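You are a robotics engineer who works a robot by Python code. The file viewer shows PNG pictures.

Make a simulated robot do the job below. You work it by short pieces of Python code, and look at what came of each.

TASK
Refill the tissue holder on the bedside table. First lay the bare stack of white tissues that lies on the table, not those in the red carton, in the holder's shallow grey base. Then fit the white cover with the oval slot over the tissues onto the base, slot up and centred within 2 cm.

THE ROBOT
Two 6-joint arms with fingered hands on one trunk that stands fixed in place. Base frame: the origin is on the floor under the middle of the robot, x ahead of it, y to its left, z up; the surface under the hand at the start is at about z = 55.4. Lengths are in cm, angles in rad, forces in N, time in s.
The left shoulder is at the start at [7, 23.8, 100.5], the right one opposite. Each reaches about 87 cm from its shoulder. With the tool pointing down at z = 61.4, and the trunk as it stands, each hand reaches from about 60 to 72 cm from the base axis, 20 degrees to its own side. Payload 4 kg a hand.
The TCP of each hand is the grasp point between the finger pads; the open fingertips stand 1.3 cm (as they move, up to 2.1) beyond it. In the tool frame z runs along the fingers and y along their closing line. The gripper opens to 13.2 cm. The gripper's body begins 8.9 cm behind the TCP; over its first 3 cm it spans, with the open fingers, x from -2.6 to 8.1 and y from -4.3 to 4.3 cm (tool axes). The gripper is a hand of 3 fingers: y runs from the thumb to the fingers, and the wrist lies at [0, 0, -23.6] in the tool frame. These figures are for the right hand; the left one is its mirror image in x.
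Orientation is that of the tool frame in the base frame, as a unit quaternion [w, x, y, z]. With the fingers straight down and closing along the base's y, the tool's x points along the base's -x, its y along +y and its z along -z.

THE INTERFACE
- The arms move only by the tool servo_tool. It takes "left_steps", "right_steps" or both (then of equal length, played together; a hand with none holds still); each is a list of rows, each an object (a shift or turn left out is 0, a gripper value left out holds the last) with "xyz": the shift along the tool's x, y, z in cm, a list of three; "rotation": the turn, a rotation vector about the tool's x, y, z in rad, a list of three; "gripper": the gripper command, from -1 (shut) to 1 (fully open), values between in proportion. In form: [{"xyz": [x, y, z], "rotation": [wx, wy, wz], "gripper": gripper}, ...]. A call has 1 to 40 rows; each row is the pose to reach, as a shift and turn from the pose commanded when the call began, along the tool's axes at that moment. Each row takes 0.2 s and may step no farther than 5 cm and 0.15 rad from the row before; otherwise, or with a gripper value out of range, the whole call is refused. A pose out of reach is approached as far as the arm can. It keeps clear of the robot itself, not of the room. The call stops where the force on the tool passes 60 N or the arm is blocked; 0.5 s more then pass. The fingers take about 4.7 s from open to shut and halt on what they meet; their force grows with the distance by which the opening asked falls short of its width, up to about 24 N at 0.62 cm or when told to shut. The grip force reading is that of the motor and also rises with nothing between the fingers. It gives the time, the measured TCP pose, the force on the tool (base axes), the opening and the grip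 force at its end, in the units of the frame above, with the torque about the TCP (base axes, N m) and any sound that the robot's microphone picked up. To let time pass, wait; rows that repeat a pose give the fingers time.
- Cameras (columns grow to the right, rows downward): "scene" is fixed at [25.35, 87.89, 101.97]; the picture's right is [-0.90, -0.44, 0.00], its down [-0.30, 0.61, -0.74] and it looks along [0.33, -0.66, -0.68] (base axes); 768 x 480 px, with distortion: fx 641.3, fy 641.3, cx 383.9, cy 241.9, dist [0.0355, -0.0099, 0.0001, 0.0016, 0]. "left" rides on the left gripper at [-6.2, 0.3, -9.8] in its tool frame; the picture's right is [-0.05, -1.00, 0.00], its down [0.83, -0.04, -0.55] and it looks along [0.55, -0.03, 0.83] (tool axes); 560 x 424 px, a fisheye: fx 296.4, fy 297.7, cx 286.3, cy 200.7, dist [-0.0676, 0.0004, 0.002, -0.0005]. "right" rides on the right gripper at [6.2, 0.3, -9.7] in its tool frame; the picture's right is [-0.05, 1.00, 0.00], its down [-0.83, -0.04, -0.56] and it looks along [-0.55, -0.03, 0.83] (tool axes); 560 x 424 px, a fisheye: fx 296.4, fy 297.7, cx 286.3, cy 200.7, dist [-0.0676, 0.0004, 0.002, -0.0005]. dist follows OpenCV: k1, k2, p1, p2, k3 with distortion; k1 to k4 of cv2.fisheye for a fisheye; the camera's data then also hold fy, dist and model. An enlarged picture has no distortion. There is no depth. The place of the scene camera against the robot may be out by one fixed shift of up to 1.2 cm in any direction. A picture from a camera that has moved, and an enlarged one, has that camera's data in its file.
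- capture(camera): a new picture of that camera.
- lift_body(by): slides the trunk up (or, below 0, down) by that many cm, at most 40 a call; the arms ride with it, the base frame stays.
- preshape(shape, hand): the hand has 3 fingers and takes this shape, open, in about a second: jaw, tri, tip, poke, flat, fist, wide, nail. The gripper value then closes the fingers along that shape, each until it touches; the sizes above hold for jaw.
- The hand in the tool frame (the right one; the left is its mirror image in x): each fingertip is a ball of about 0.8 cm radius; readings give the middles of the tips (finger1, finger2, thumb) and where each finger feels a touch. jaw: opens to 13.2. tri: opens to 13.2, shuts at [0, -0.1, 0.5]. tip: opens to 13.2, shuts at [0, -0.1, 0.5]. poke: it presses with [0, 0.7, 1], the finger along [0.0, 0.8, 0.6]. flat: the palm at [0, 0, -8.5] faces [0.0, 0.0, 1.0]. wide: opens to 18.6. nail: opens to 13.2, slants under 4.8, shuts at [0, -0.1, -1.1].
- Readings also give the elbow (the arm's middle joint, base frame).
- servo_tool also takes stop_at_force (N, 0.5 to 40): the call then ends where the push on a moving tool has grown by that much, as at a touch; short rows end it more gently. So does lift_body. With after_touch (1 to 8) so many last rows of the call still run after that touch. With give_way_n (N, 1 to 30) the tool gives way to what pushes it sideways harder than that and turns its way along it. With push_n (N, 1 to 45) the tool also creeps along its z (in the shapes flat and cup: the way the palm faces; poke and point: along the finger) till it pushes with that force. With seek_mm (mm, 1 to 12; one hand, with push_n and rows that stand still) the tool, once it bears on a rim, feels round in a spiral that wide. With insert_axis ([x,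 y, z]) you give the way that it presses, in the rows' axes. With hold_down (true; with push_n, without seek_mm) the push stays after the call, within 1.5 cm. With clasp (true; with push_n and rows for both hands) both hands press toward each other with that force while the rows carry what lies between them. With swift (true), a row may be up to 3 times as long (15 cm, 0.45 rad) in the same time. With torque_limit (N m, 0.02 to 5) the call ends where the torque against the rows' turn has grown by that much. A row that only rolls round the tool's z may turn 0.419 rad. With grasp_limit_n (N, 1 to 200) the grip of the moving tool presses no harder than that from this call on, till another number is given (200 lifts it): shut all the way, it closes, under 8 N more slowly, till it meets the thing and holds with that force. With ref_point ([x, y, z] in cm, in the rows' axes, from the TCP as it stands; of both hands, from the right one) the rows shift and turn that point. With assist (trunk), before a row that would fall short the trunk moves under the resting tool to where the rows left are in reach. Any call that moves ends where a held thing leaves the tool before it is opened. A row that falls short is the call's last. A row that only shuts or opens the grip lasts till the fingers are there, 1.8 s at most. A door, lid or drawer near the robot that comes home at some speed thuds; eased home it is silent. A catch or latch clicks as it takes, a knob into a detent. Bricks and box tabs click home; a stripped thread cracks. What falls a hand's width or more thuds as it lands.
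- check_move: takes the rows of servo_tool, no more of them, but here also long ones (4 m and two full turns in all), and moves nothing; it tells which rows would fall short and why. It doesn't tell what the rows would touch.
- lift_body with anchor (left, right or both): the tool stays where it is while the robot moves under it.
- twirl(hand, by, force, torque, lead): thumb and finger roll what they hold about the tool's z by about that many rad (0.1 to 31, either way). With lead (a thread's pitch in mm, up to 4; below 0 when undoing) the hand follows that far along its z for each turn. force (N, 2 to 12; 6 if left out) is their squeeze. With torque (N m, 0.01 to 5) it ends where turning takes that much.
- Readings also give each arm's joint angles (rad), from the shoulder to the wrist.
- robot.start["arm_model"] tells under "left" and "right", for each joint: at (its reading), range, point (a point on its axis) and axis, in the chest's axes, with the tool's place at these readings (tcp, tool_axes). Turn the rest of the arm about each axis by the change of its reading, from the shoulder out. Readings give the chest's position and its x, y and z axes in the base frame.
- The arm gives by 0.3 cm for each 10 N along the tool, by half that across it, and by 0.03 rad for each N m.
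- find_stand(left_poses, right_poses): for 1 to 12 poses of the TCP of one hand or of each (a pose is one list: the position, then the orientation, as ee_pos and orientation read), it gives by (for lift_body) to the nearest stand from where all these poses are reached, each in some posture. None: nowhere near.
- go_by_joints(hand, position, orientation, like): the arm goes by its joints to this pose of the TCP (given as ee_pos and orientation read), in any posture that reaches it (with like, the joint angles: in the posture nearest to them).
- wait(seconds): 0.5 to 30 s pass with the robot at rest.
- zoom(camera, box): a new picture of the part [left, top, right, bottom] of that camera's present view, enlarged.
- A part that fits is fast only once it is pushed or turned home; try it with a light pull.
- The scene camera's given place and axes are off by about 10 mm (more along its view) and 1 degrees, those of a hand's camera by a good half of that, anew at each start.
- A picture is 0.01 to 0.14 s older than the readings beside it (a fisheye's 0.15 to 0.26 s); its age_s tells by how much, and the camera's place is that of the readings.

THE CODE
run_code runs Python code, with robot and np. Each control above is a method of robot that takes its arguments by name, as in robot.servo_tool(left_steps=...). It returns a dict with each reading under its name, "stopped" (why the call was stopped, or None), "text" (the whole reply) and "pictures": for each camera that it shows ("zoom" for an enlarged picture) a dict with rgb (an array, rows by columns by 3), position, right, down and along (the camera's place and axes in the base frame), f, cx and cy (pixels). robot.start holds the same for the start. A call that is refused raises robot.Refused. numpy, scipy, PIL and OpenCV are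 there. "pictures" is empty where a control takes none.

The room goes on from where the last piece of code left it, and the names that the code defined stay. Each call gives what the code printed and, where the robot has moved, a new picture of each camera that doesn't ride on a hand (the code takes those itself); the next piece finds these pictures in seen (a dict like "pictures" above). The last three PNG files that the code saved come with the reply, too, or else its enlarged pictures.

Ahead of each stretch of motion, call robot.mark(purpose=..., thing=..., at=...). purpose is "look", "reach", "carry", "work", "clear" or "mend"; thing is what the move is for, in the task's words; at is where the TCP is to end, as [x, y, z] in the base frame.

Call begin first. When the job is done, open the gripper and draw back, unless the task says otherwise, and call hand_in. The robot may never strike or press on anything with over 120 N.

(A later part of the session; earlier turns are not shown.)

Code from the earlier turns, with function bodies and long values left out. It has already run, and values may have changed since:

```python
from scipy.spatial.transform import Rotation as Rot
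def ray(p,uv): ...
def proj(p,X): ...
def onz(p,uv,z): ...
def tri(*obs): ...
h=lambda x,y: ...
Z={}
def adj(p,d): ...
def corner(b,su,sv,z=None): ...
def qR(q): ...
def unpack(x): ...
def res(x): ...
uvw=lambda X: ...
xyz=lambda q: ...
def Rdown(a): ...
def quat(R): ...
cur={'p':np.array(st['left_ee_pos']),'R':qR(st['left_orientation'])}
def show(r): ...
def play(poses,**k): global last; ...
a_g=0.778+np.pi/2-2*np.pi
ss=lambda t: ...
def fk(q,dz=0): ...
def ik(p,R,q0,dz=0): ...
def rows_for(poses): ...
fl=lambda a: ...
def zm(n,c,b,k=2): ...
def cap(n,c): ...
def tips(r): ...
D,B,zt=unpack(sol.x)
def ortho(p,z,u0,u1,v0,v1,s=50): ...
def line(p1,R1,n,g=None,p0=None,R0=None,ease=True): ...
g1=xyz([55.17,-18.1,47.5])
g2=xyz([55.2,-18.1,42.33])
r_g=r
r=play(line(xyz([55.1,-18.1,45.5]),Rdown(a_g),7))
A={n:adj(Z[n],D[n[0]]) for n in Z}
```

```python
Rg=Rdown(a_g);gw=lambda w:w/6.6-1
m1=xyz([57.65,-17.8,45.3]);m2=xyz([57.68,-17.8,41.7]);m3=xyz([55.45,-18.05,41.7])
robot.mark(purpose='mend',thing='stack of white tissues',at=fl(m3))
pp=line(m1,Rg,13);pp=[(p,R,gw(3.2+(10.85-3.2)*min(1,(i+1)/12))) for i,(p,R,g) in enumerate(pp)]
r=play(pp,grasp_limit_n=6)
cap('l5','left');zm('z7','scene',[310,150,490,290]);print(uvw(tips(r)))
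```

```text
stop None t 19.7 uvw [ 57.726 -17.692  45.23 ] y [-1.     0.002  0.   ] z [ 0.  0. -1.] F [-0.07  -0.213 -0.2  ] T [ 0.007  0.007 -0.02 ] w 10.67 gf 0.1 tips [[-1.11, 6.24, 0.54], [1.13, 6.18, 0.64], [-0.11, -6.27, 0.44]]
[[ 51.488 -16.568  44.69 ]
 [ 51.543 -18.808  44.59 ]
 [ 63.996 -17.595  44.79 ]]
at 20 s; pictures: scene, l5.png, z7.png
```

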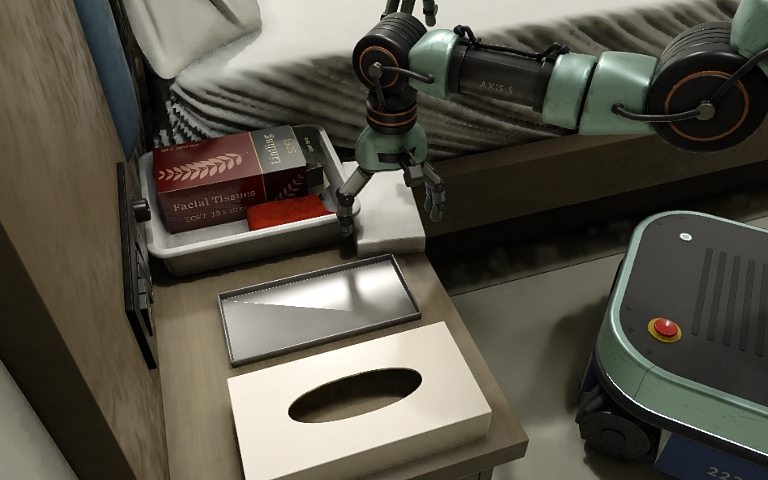

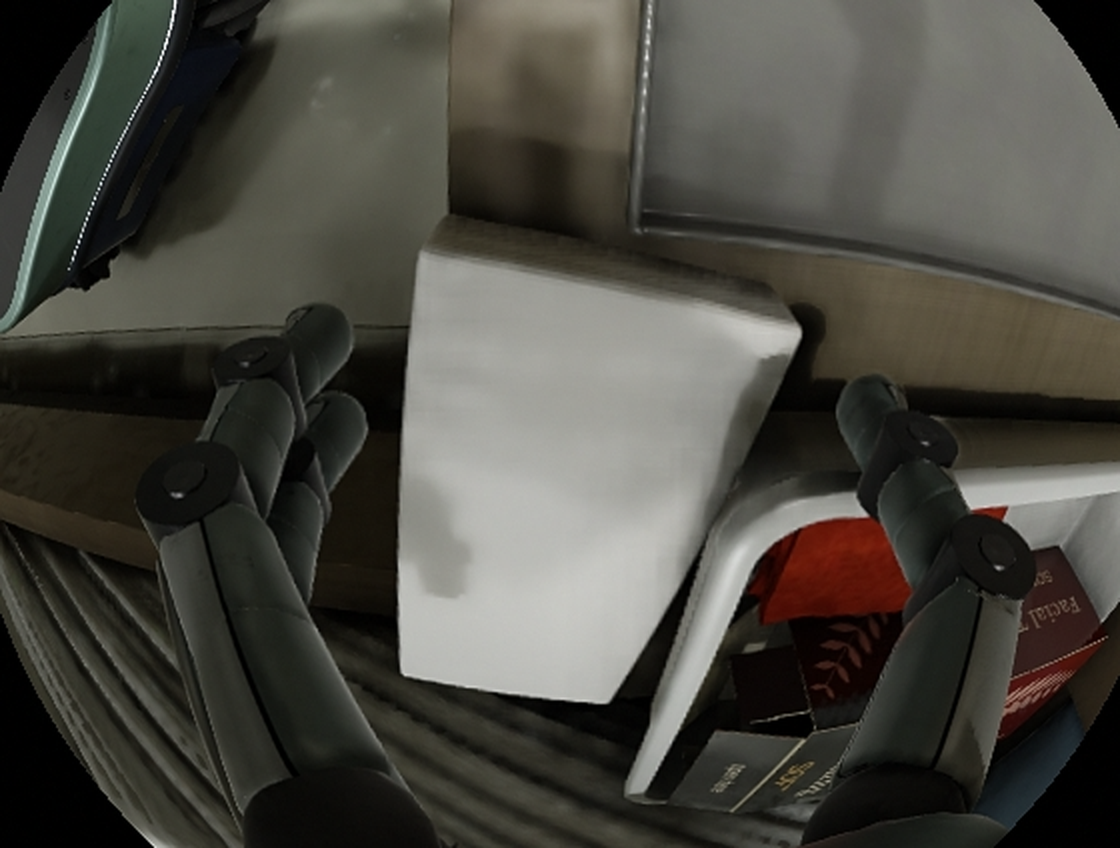

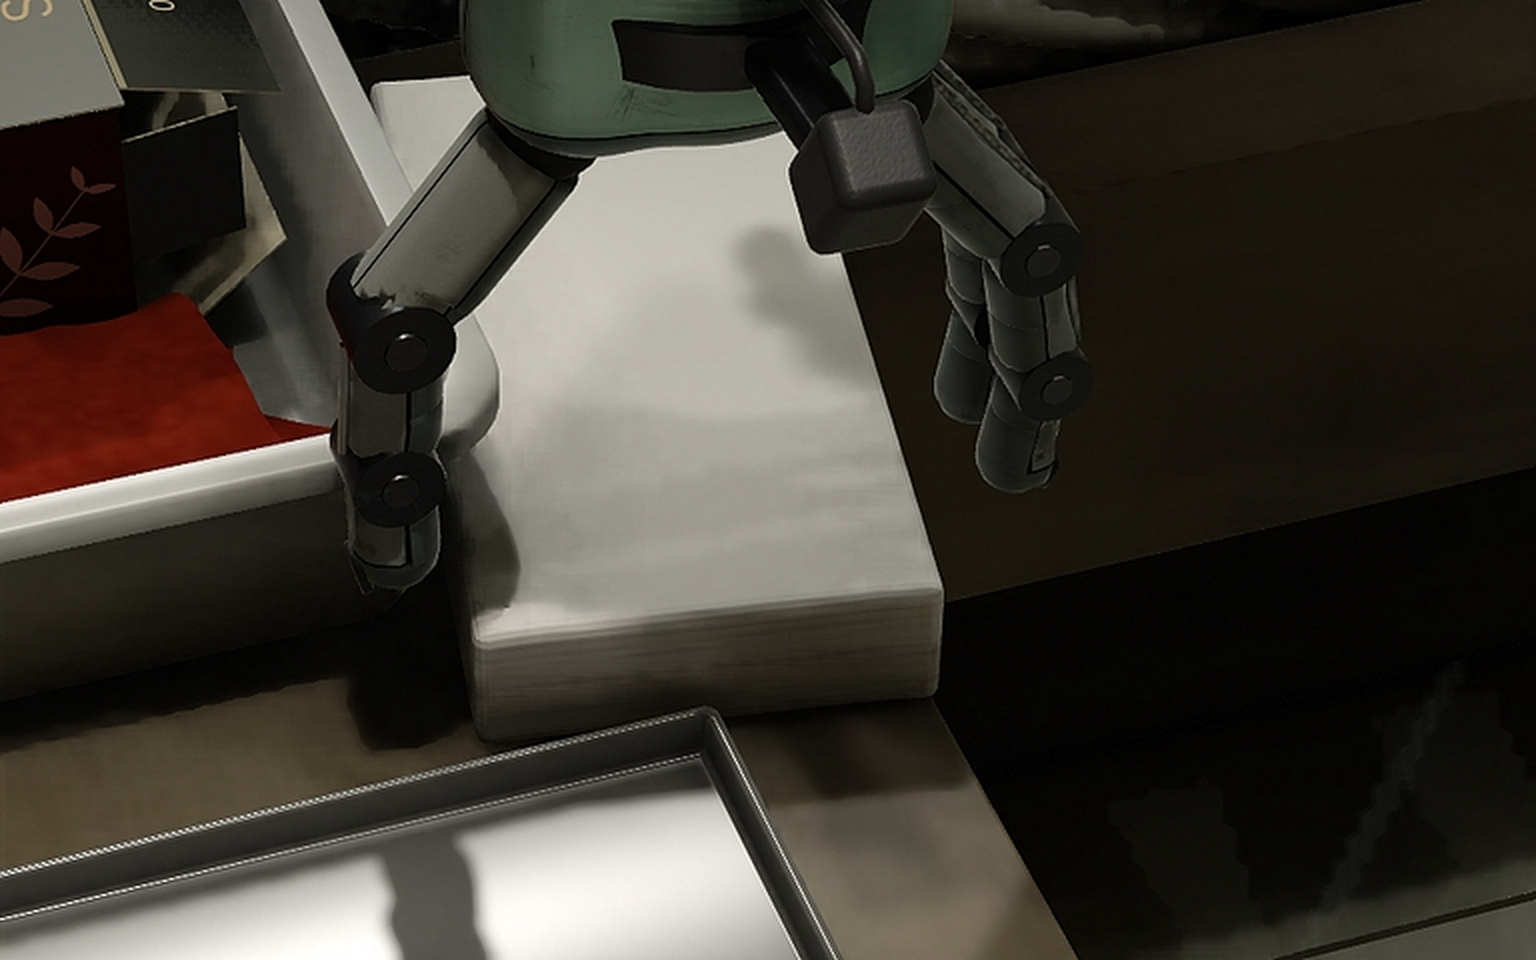

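```python
m2=xyz([57.65,-17.98,41.72]);m3=xyz([55.45,-18.2,41.72])
r=play(line(m2,Rg,8,ease=False),stop_at_force=4)
if not r['stopped']:
    pp=line(m3,Rg,8)
    r=play(pp+[(m3,Rg,gw(8.45))]*2,grasp_limit_n=6)
cap('l5','left');zm('z7','scene',[310,150,490,290]);print(uvw(tips(r)))
```

```text
stop None t 21.9 uvw [ 57.578 -17.897  41.69 ] y [-1.     0.002  0.002] z [-0.002 -0.001 -1.   ] F [0.068 0.495 0.5  ] T [ 0.007  0.05  -0.02 ] w 10.7 gf 0.1 tips [[-1.11, 6.24, 0.54], [1.13, 6.18, 0.64], [0.01, -6.44, 0.4]]
stop None t 24.9 uvw [ 55.394 -18.072  41.84 ] y [-1.     0.002  0.   ] z [ 0.  0. -1.] F [ 0.002 -0.424  0.5  ] T [0.   0.   0.01] w 8.95 gf 6.1 tips [[-1.14, 5.06, 0.62], [1.18, 5.23, 0.59], [0.02, -5.09, 0.52]]
[[ 50.337 -16.921  41.22 ]
 [ 50.162 -19.241  41.25 ]
 [ 60.484 -18.103  41.32 ]]
at 25 s; pictures: scene, l5.png, z7.png
```

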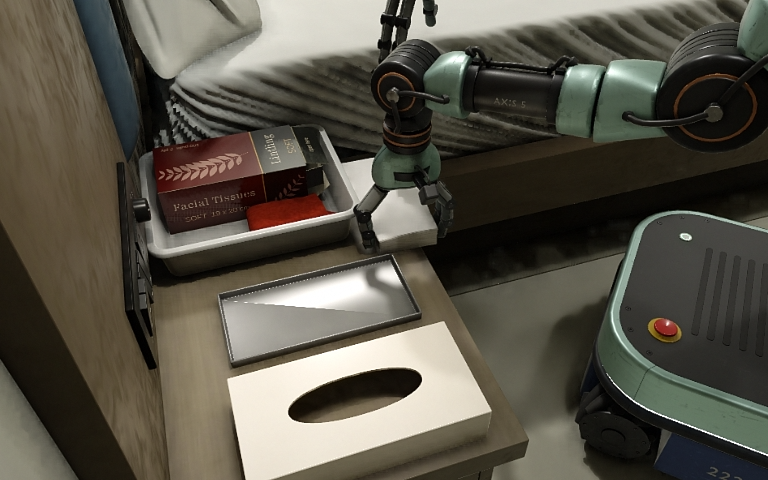

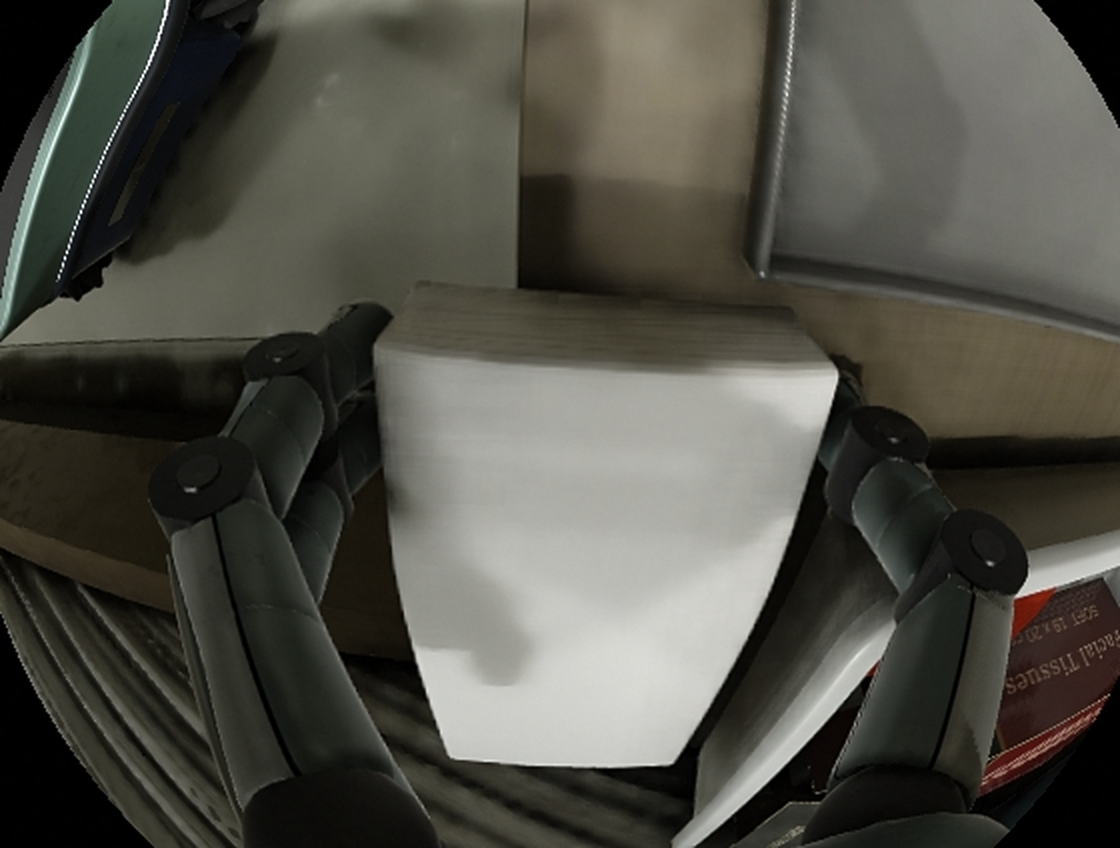

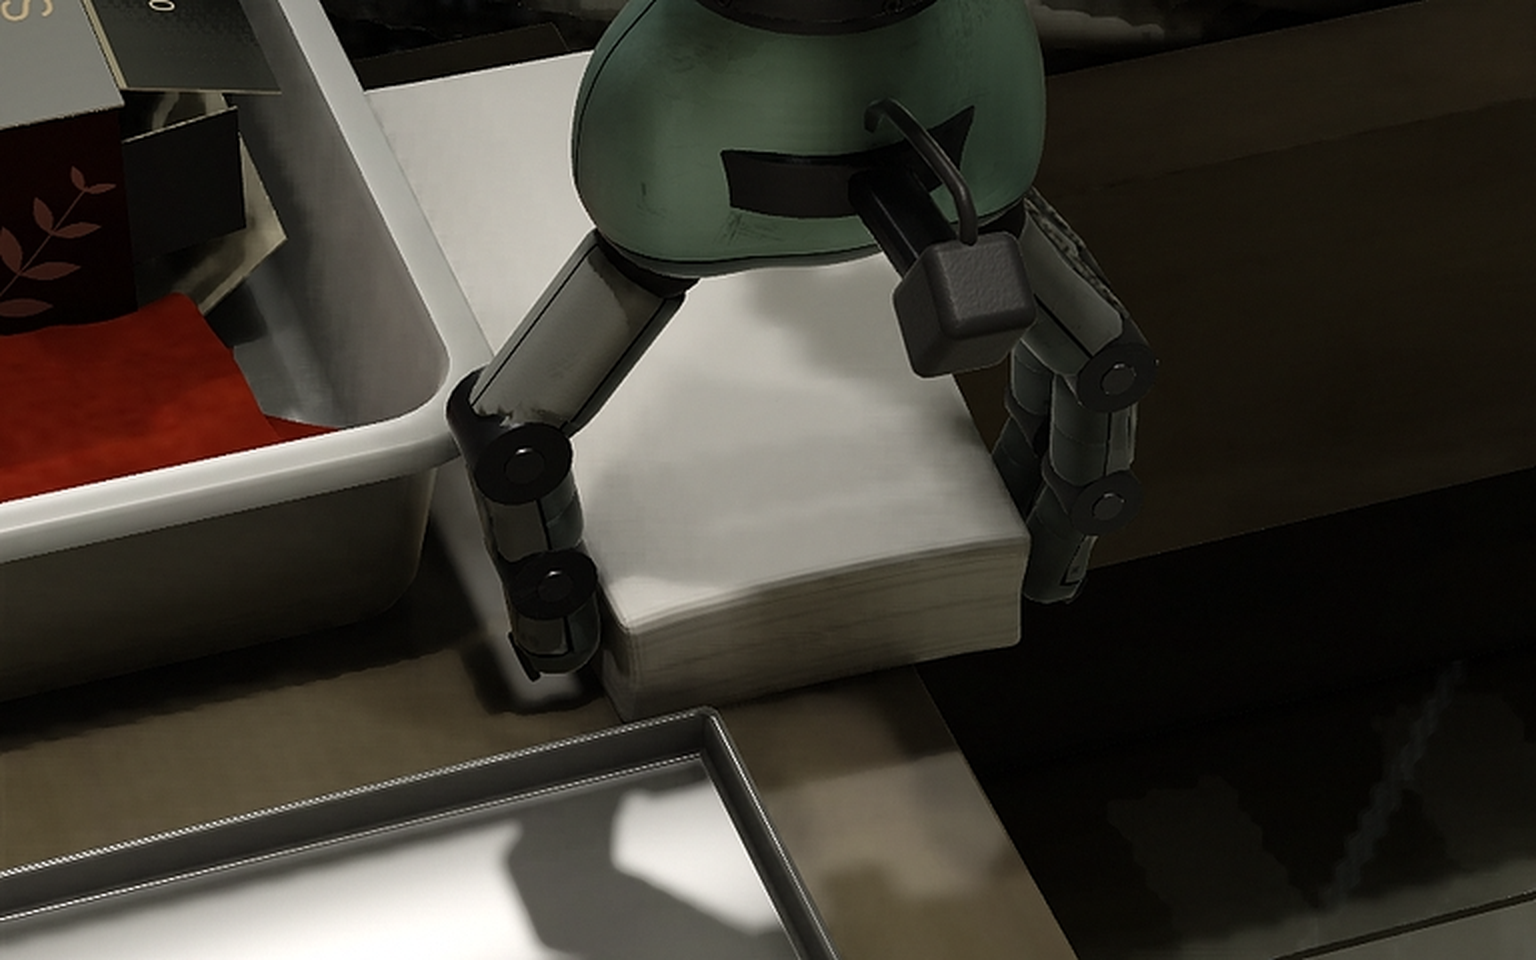

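```python
robot.mark(purpose='carry',thing='stack of white tissues',at=fl(xyz([62.7,-9.65,43.0])))
r=play(line(xyz([55.45,-18.1,44.2]),Rg,7))
cap('l5','left');zm('z7','scene',[310,150,490,290]);zm('r2','right',[370,0,560,180]);print(uvw(tips(r)))
```

```text
stop None t 26.8 uvw [ 55.493 -17.986  44.24 ] y [-1.     0.002  0.001] z [-0.001  0.002 -1.   ] F [-0.07  -0.071 -0.5  ] T [0.014 0.014 0.02 ] w 8.53 gf 3.8 tips [[-1.17, 4.98, 0.57], [1.17, 5.09, 0.5], [-0.02, -5.2, 0.43]]
[[ 50.515 -16.805  43.676]
 [ 50.4   -19.145  43.742]
 [ 60.692 -17.977  43.806]]
at 27 s; pictures: scene, l5.png, z7.png, r2.png
```

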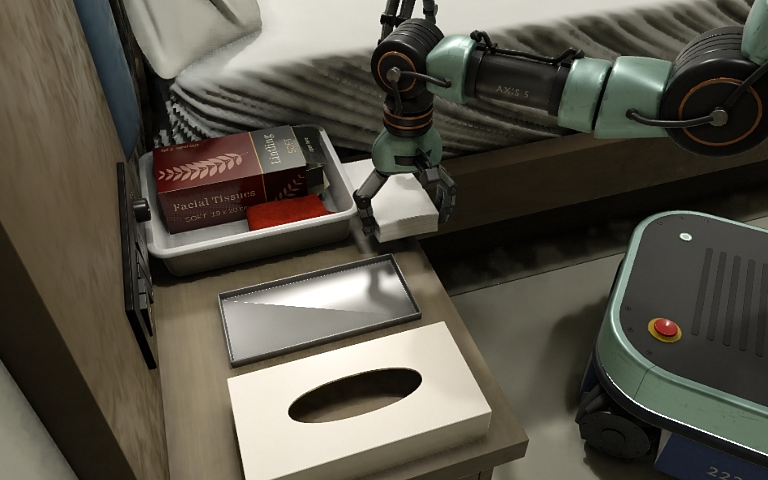

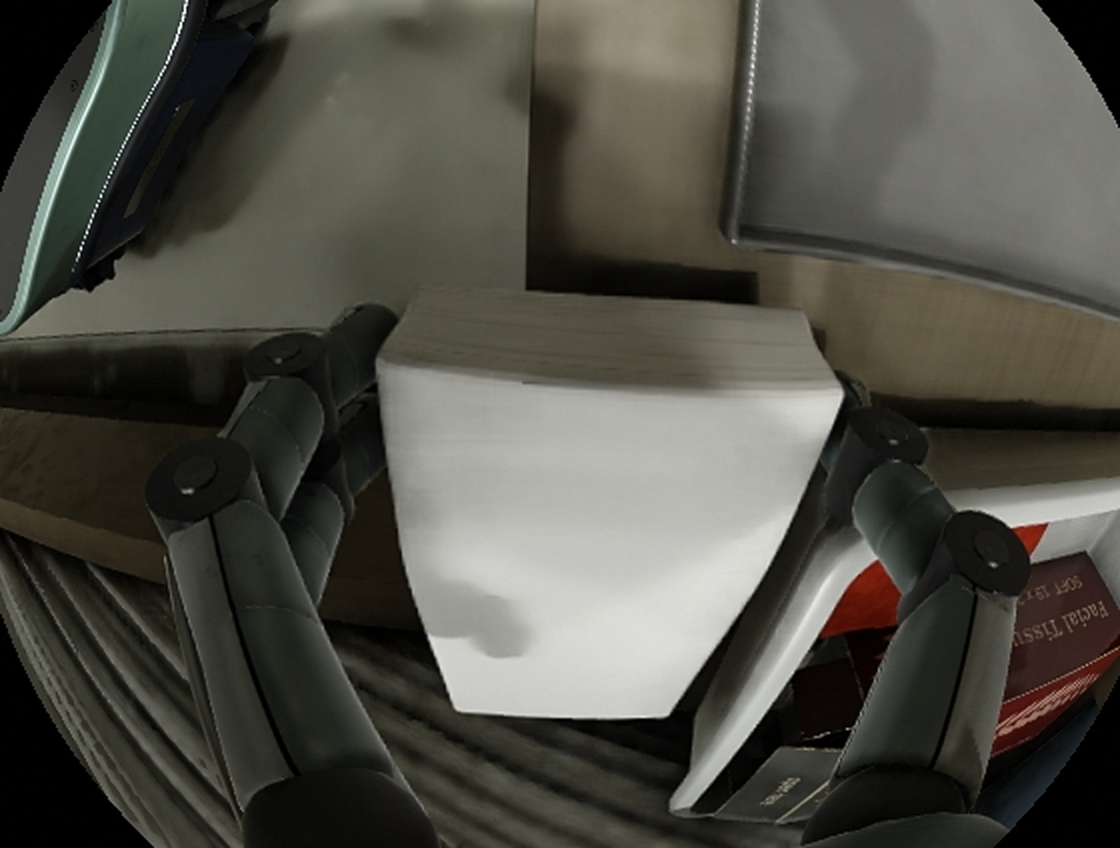

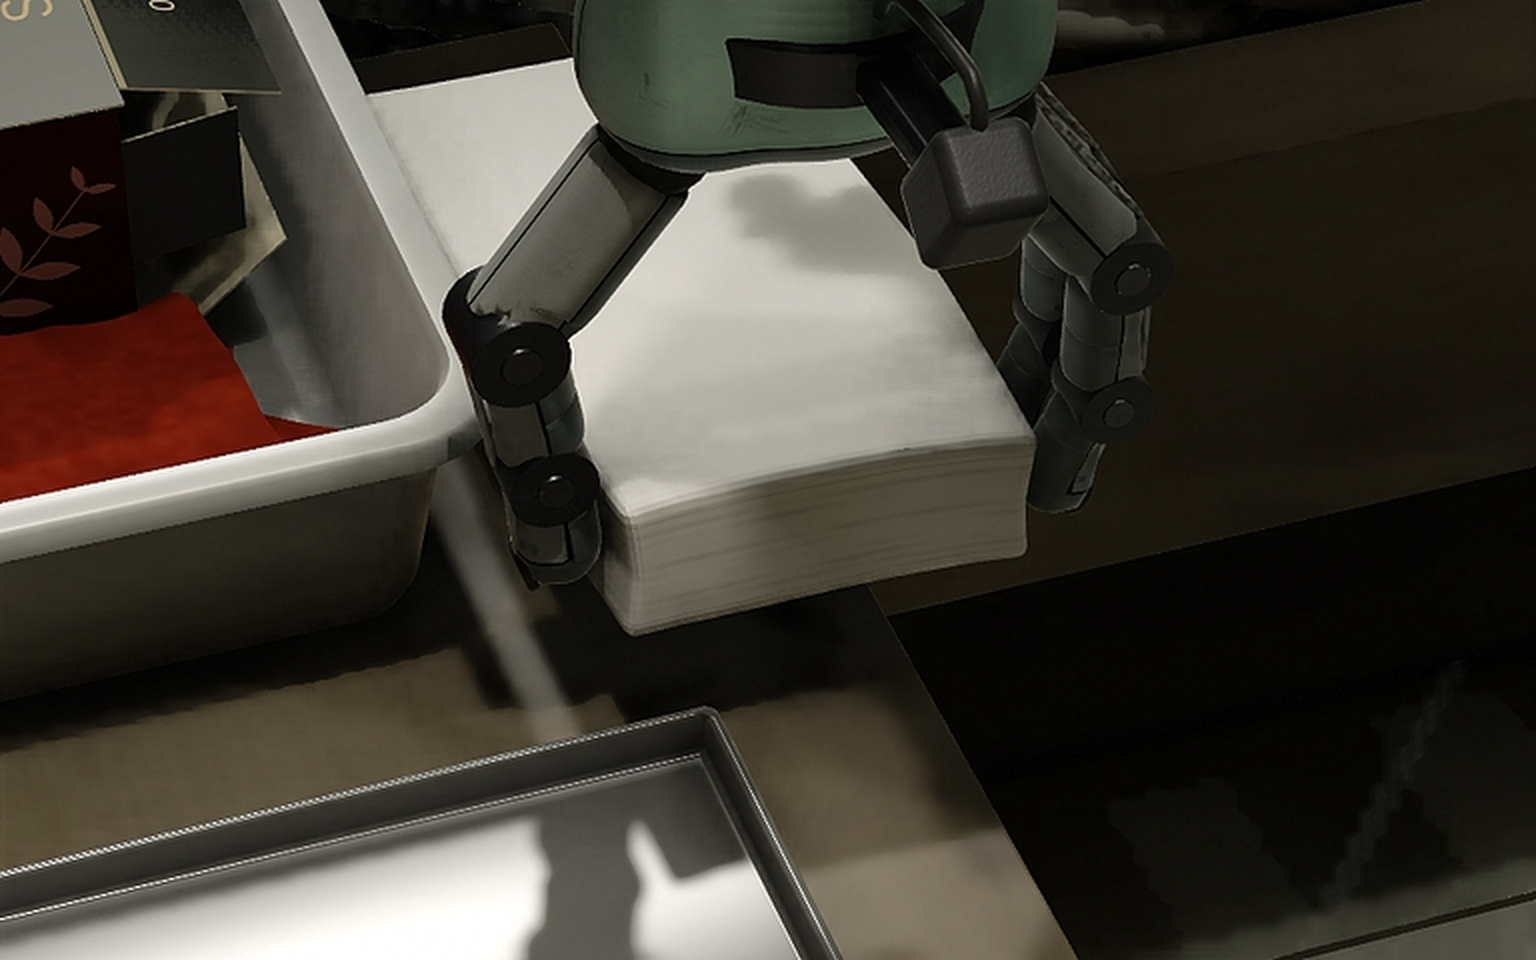

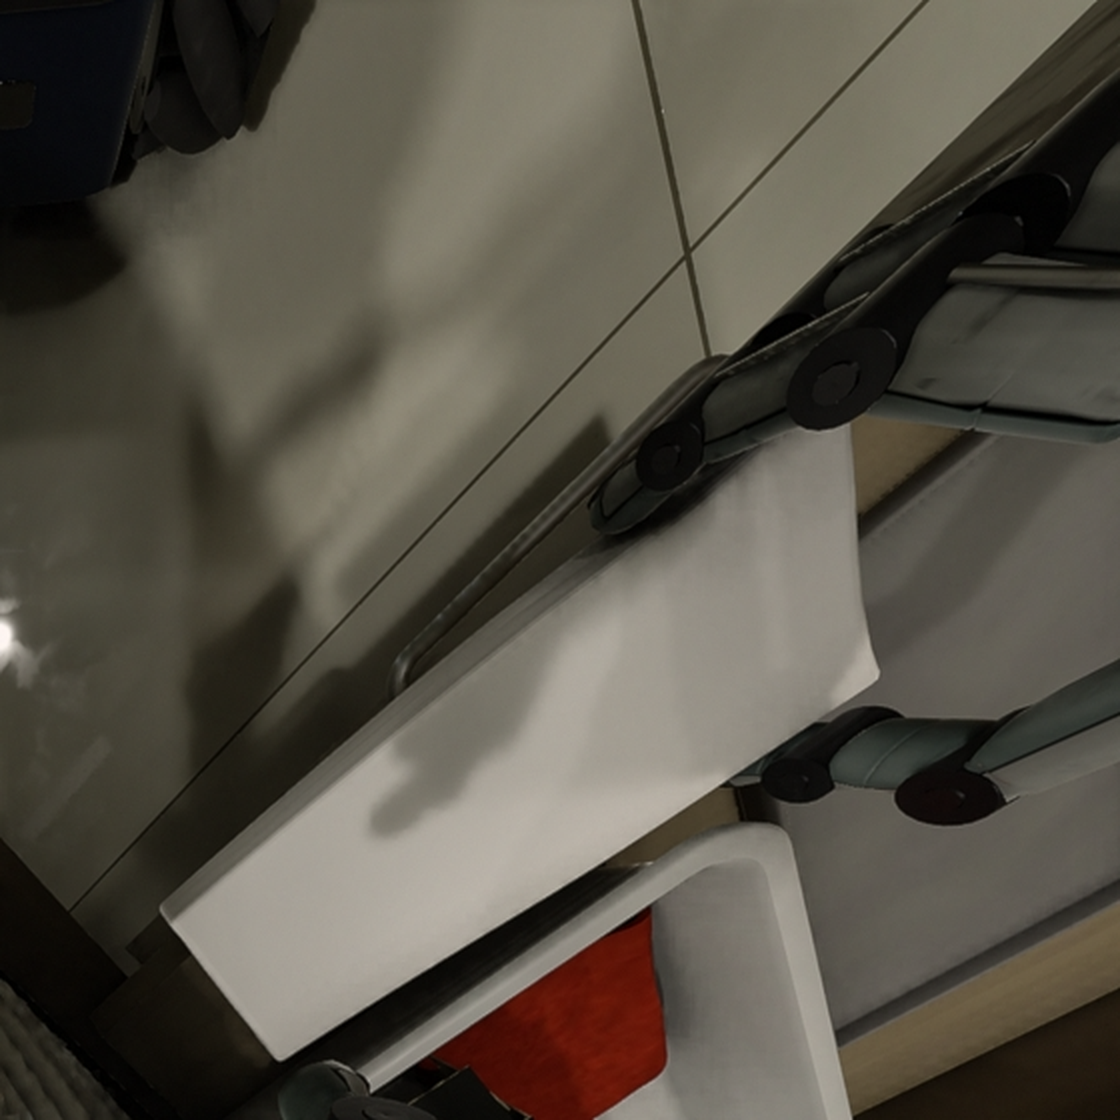

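```python
def bez(ps,t):
    ps=[np.array(p,float) for p in ps]
    while len(ps)>1: ps=[a+(b-a)*t for a,b in zip(ps,ps[1:])]
    return ps[0]
N=22;far=np.array([55.1,-34.9]);drag=[];q=np.array(r['left_joint angles'])
for i in range(1,N+1):
    t=ss(i/N);hp=bez([[55.45,-18.1],[57.6,-11],[62.4,-4.9]],t);hh=2.45+2.4*t
    Lh=np.sqrt(17**2-hh**2);a=(hp-far)/np.linalg.norm(hp-far);far=hp-a*Lh;n=np.array([a[1],-a[0]])
    yw=-np.arctan2(a[0],a[1]);pit=0.12*t
    R=Rdown(a_g+0.9*yw*min(1,i/4))*Rot.from_rotvec([0,-pit,0])
    p=xyz([hp[0],hp[1],41.75+hh]);drag.append((p,R,None))
    q,e=ik(p,R,q)
    rim=(np.array([63.05,-21.5])-far)@n-2.3-4.7;s=(np.array([61.2,-20.2])-far)@a;sb=(np.array([58.27,-15.3])-far)@a
    if i%2==0:print(hp.round(1),far.round(1),round(np.degrees(yw),1),'rim gap',round(rim,2),'top',round(42.9+hh*s/Lh,1),'over base',round(hh*sb/Lh-1.2,2),'x',uvw(R.apply([1,0,0])).round(2),q.round(2))
print(robot.check_move(left_steps=rows_for(drag))['text'])
```

```text
[ 55.6 -17.8] [ 55.1 -34.6] -1.5 rim gap 0.59 top 45.1 over base 1.68 x [-0.01 -1.   -0.  ] [ 0.34  0.06  0.    1.21  0.05 -1.56 -2.4 ]
[ 55.8 -16.9] [ 55.1 -33.6] -2.4 rim gap 0.39 top 45.1 over base 1.72 x [-0.04 -1.   -0.01] [ 0.33  0.07  0.    1.23  0.06 -1.57 -2.43]
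[ 56.3 -15.5] [ 55.2 -32.3] -3.8 rim gap 0.1 top 45.0 over base 1.75 x [-0.06 -1.   -0.02] [ 0.32  0.1   0.    1.25  0.08 -1.59 -2.45]
[ 57.  -13.9] [ 55.4 -30.5] -5.5 rim gap -0.23 top 45.0 over base 1.73 x [-0.09 -1.   -0.04] [ 0.3   0.13 -0.    1.28  0.1  -1.61 -2.49]
[ 57.8 -12.2] [ 55.6 -28.6] -7.6 rim gap -0.57 top 44.8 over base 1.65 x [-0.12 -0.99 -0.05] [ 0.29  0.17 -0.    1.3   0.12 -1.62 -2.53]
[ 58.7 -10.4] [ 55.9 -26.7] -9.8 rim gap -0.87 top 44.6 over base 1.47 x [-0.15 -0.99 -0.07] [ 0.28  0.21 -0.    1.32  0.14 -1.64 -2.57]
[59.8 -8.7] [ 56.3 -24.8] -12.0 rim gap -1.1 top 44.3 over base 1.22 x [-0.19 -0.98 -0.08] [ 0.27  0.25 -0.    1.32  0.16 -1.64 -2.62]
[60.7 -7.2] [ 56.7 -23.1] -14.1 rim gap -1.26 top 43.9 over base 0.93 x [-0.22 -0.97 -0.1 ] [ 0.27  0.28 -0.    1.33  0.18 -1.65 -2.66]
[61.6 -6. ] [ 57.1 -21.7] -15.9 rim gap -1.34 top 43.6 over base 0.64 x [-0.25 -0.96 -0.11] [ 0.26  0.31 -0.    1.32  0.2  -1.65 -2.69]
[62.2 -5.2] [ 57.4 -20.8] -17.1 rim gap -1.38 top 43.4 over base 0.41 x [-0.27 -0.96 -0.12] [ 0.26  0.33 -0.    1.32  0.21 -1.65 -2.72]
[62.4 -4.9] [ 57.5 -20.4] -17.5 rim gap -1.38 top 43.3 over base 0.33 x [-0.27 -0.95 -0.12] [ 0.26  0.34 -0.    1.32  0.21 -1.65 -2.73]
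every row is in reach
left fingertips at the last pose, as now bent (base frame): [[42.8, 39.1, 46.3], [43.8, 37.0, 46.0], [52.3, 43.0, 46.3]]
at 27 s; pictures: scene
```

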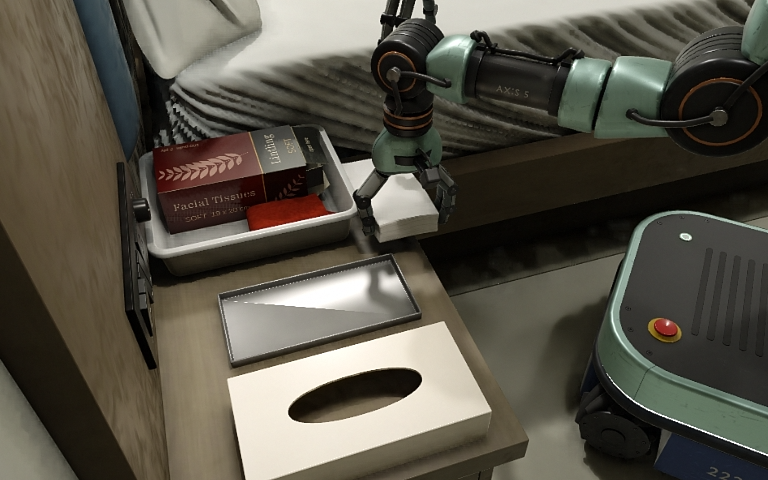

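```python
N=20;far=np.array([55.1,-34.9]);drag=[]
for i in range(1,N+1):
    t=ss(i/N);hp=bez([[55.45,-18.1],[56.7,-10.3],[62.4,-4.7]],t);hh=2.45+2.6*t**1.3
    Lh=np.sqrt(17**2-hh**2);a=(hp-far)/np.linalg.norm(hp-far);far=hp-a*Lh
    yw=-np.arctan2(a[0],a[1]);pit=0.13*t
    drag.append((xyz([hp[0],hp[1],41.75+hh]),Rdown(a_g+0.93*yw*min(1,i/4))*Rot.from_rotvec([0,-pit,0]),gw(8.15) if i==1 else None))
robot.mark(purpose='carry',thing='stack of white tissues',at=fl(xyz([62.5,-4.3,43.0])))
r=play(drag);print(far,np.degrees(yw))
cap('l5','left');zm('z7','scene',[290,180,500,340]);zm('r2','right',[420,0,560,140]);print(uvw(tips(r)))
```

```text
stop None t 31.2 uvw [62.399 -4.549 46.8  ] y [-0.958  0.287  0.005] z [ 0.032  0.124 -0.992] F [-0.64   0.633 -0.6  ] T [ 0.    -0.028  0.   ] w 8.24 gf 3.7 tips [[-1.18, 4.92, 0.52], [1.19, 5.15, 0.54], [0.0, -4.95, 0.43]]
[ 57.343 -20.125] -18.151563989247595
[[58.041 -1.95  46.457]
 [57.144 -4.133 46.136]
 [67.154 -5.919 46.351]]
at 31 s; pictures: scene, l5.png, z7.png, r2.png
```

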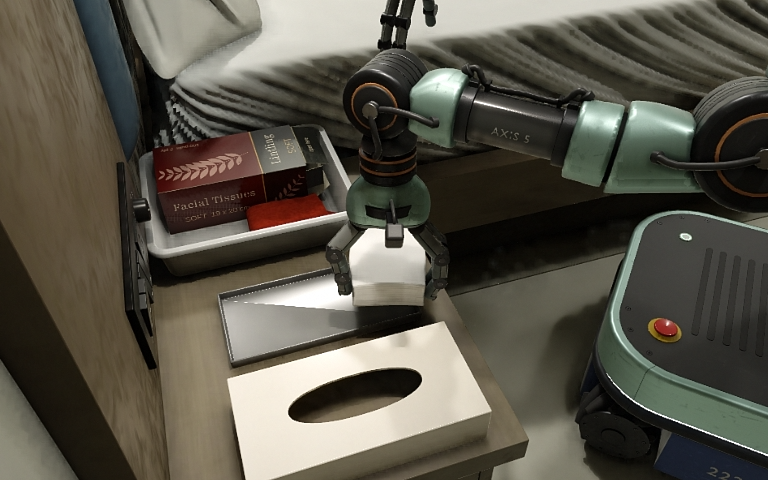

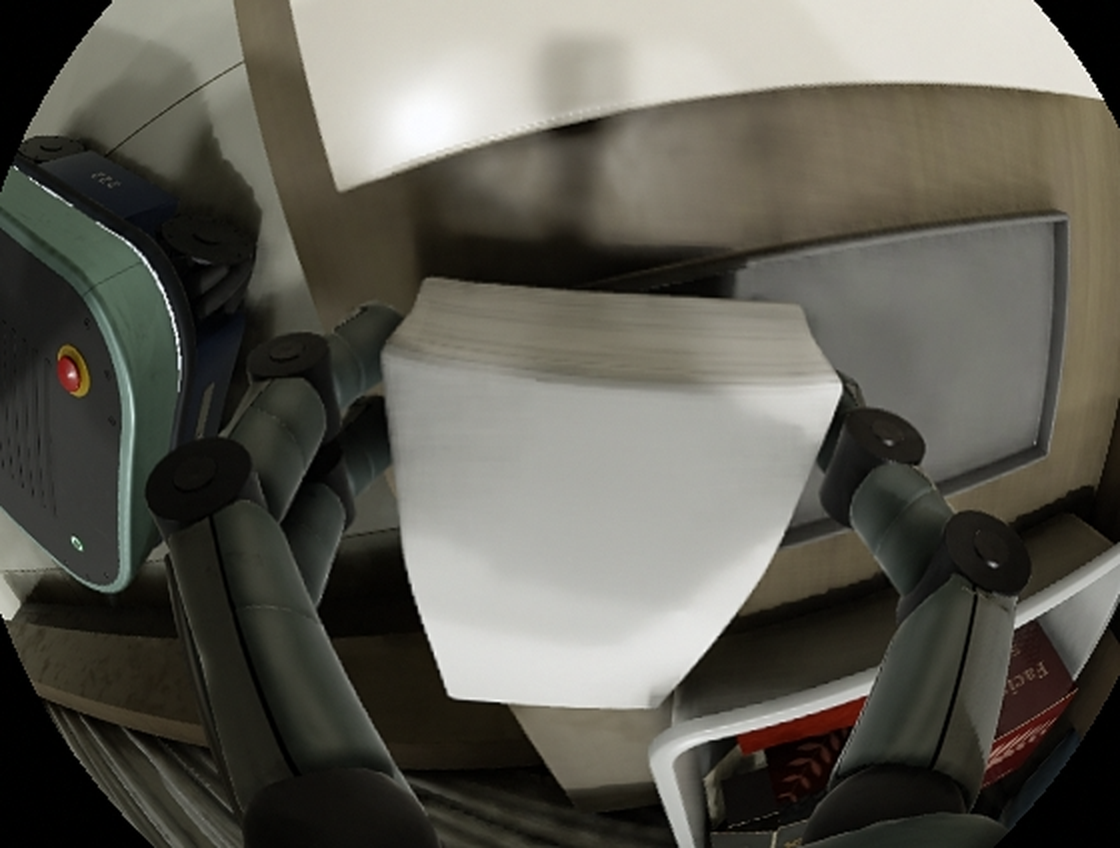

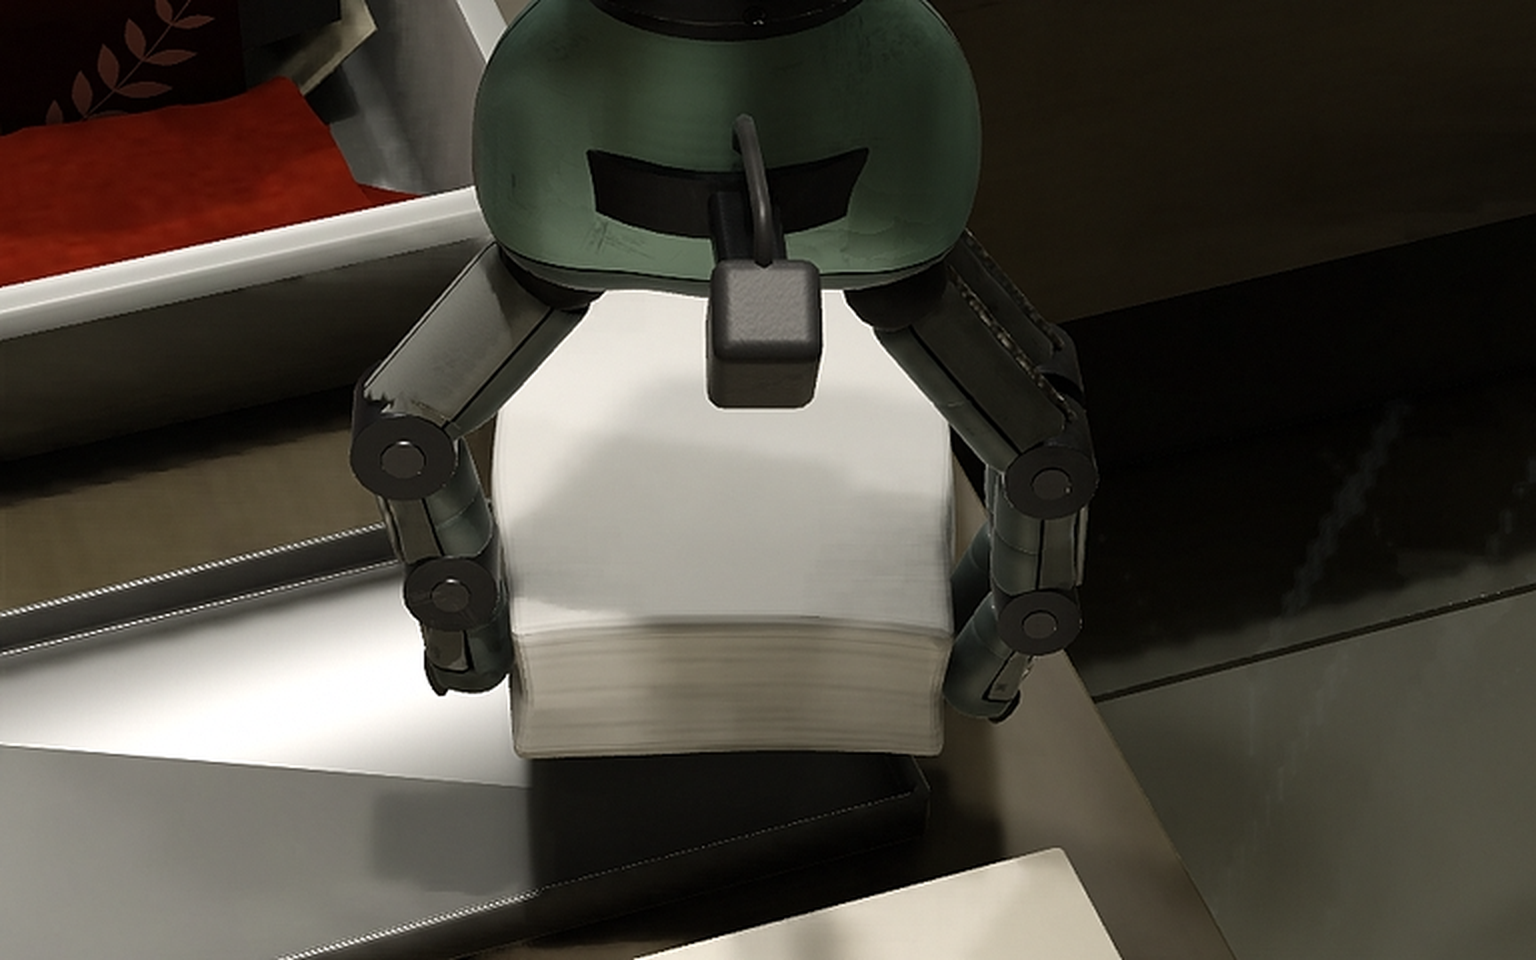

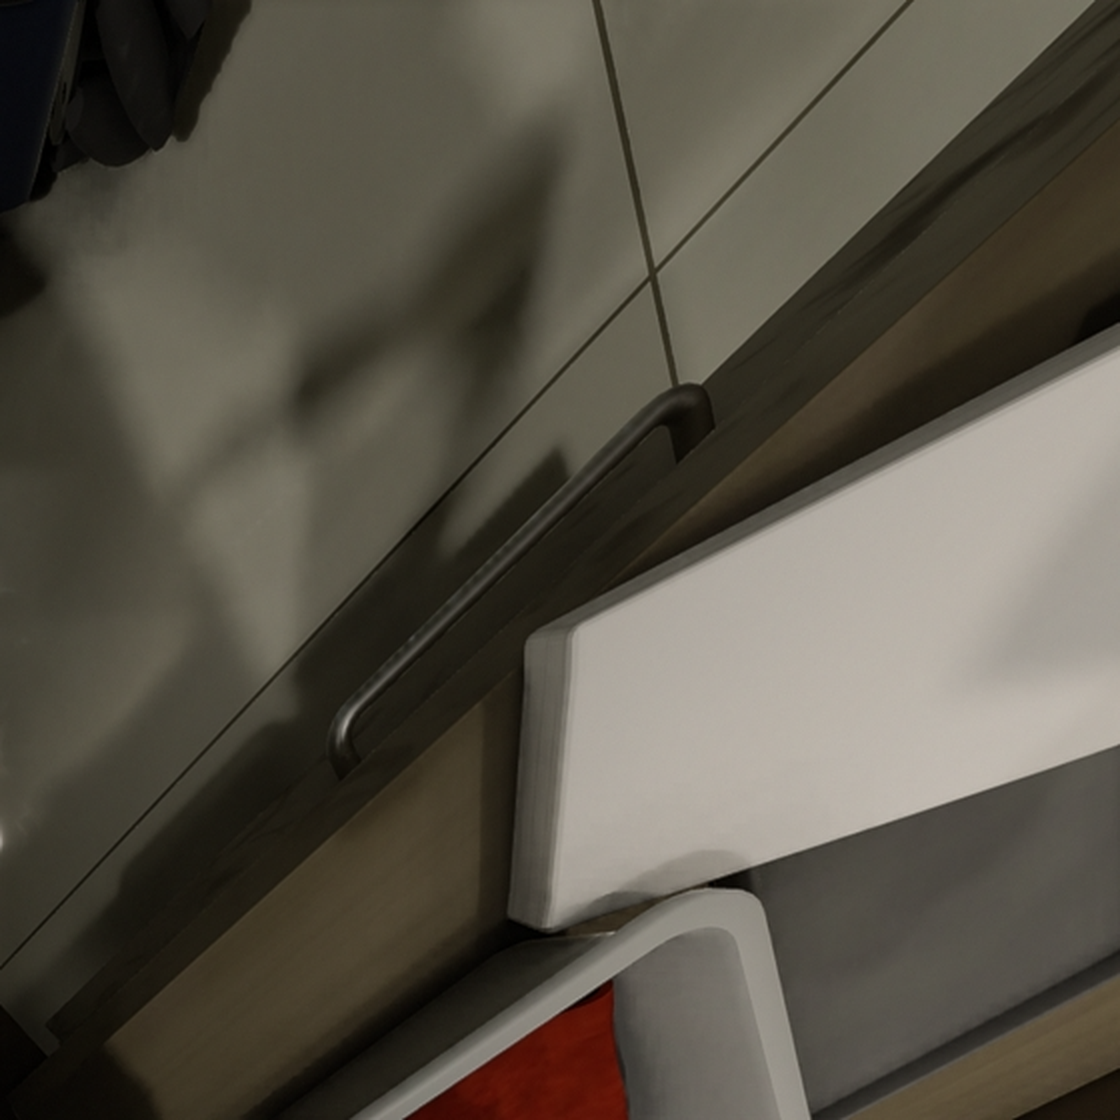

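```python
R1=Rdown(a_g-np.radians(20.5))
r=play(line(xyz([63.4,-4.05,43.05]),R1,9))
cap('l5','left');zm('z7','scene',[290,190,500,350]);zm('r2','right',[420,0,560,140]);print(uvw(tips(r)))
```

```text
stop None t 33.3 uvw [63.45  -3.957 43.16 ] y [-0.936  0.352  0.003] z [-0.001  0.006 -1.   ] F [-0.777 -0.075  0.5  ] T [ 0.007 -0.021  0.02 ] w 8.24 gf 4.0 tips [[-1.18, 4.92, 0.52], [1.19, 5.15, 0.54], [0.0, -4.95, 0.43]]
[[59.259 -1.118 42.662]
 [58.21  -3.255 42.631]
 [68.082 -5.697 42.714]]
at 33 s; pictures: scene, l5.png, z7.png, r2.png
```

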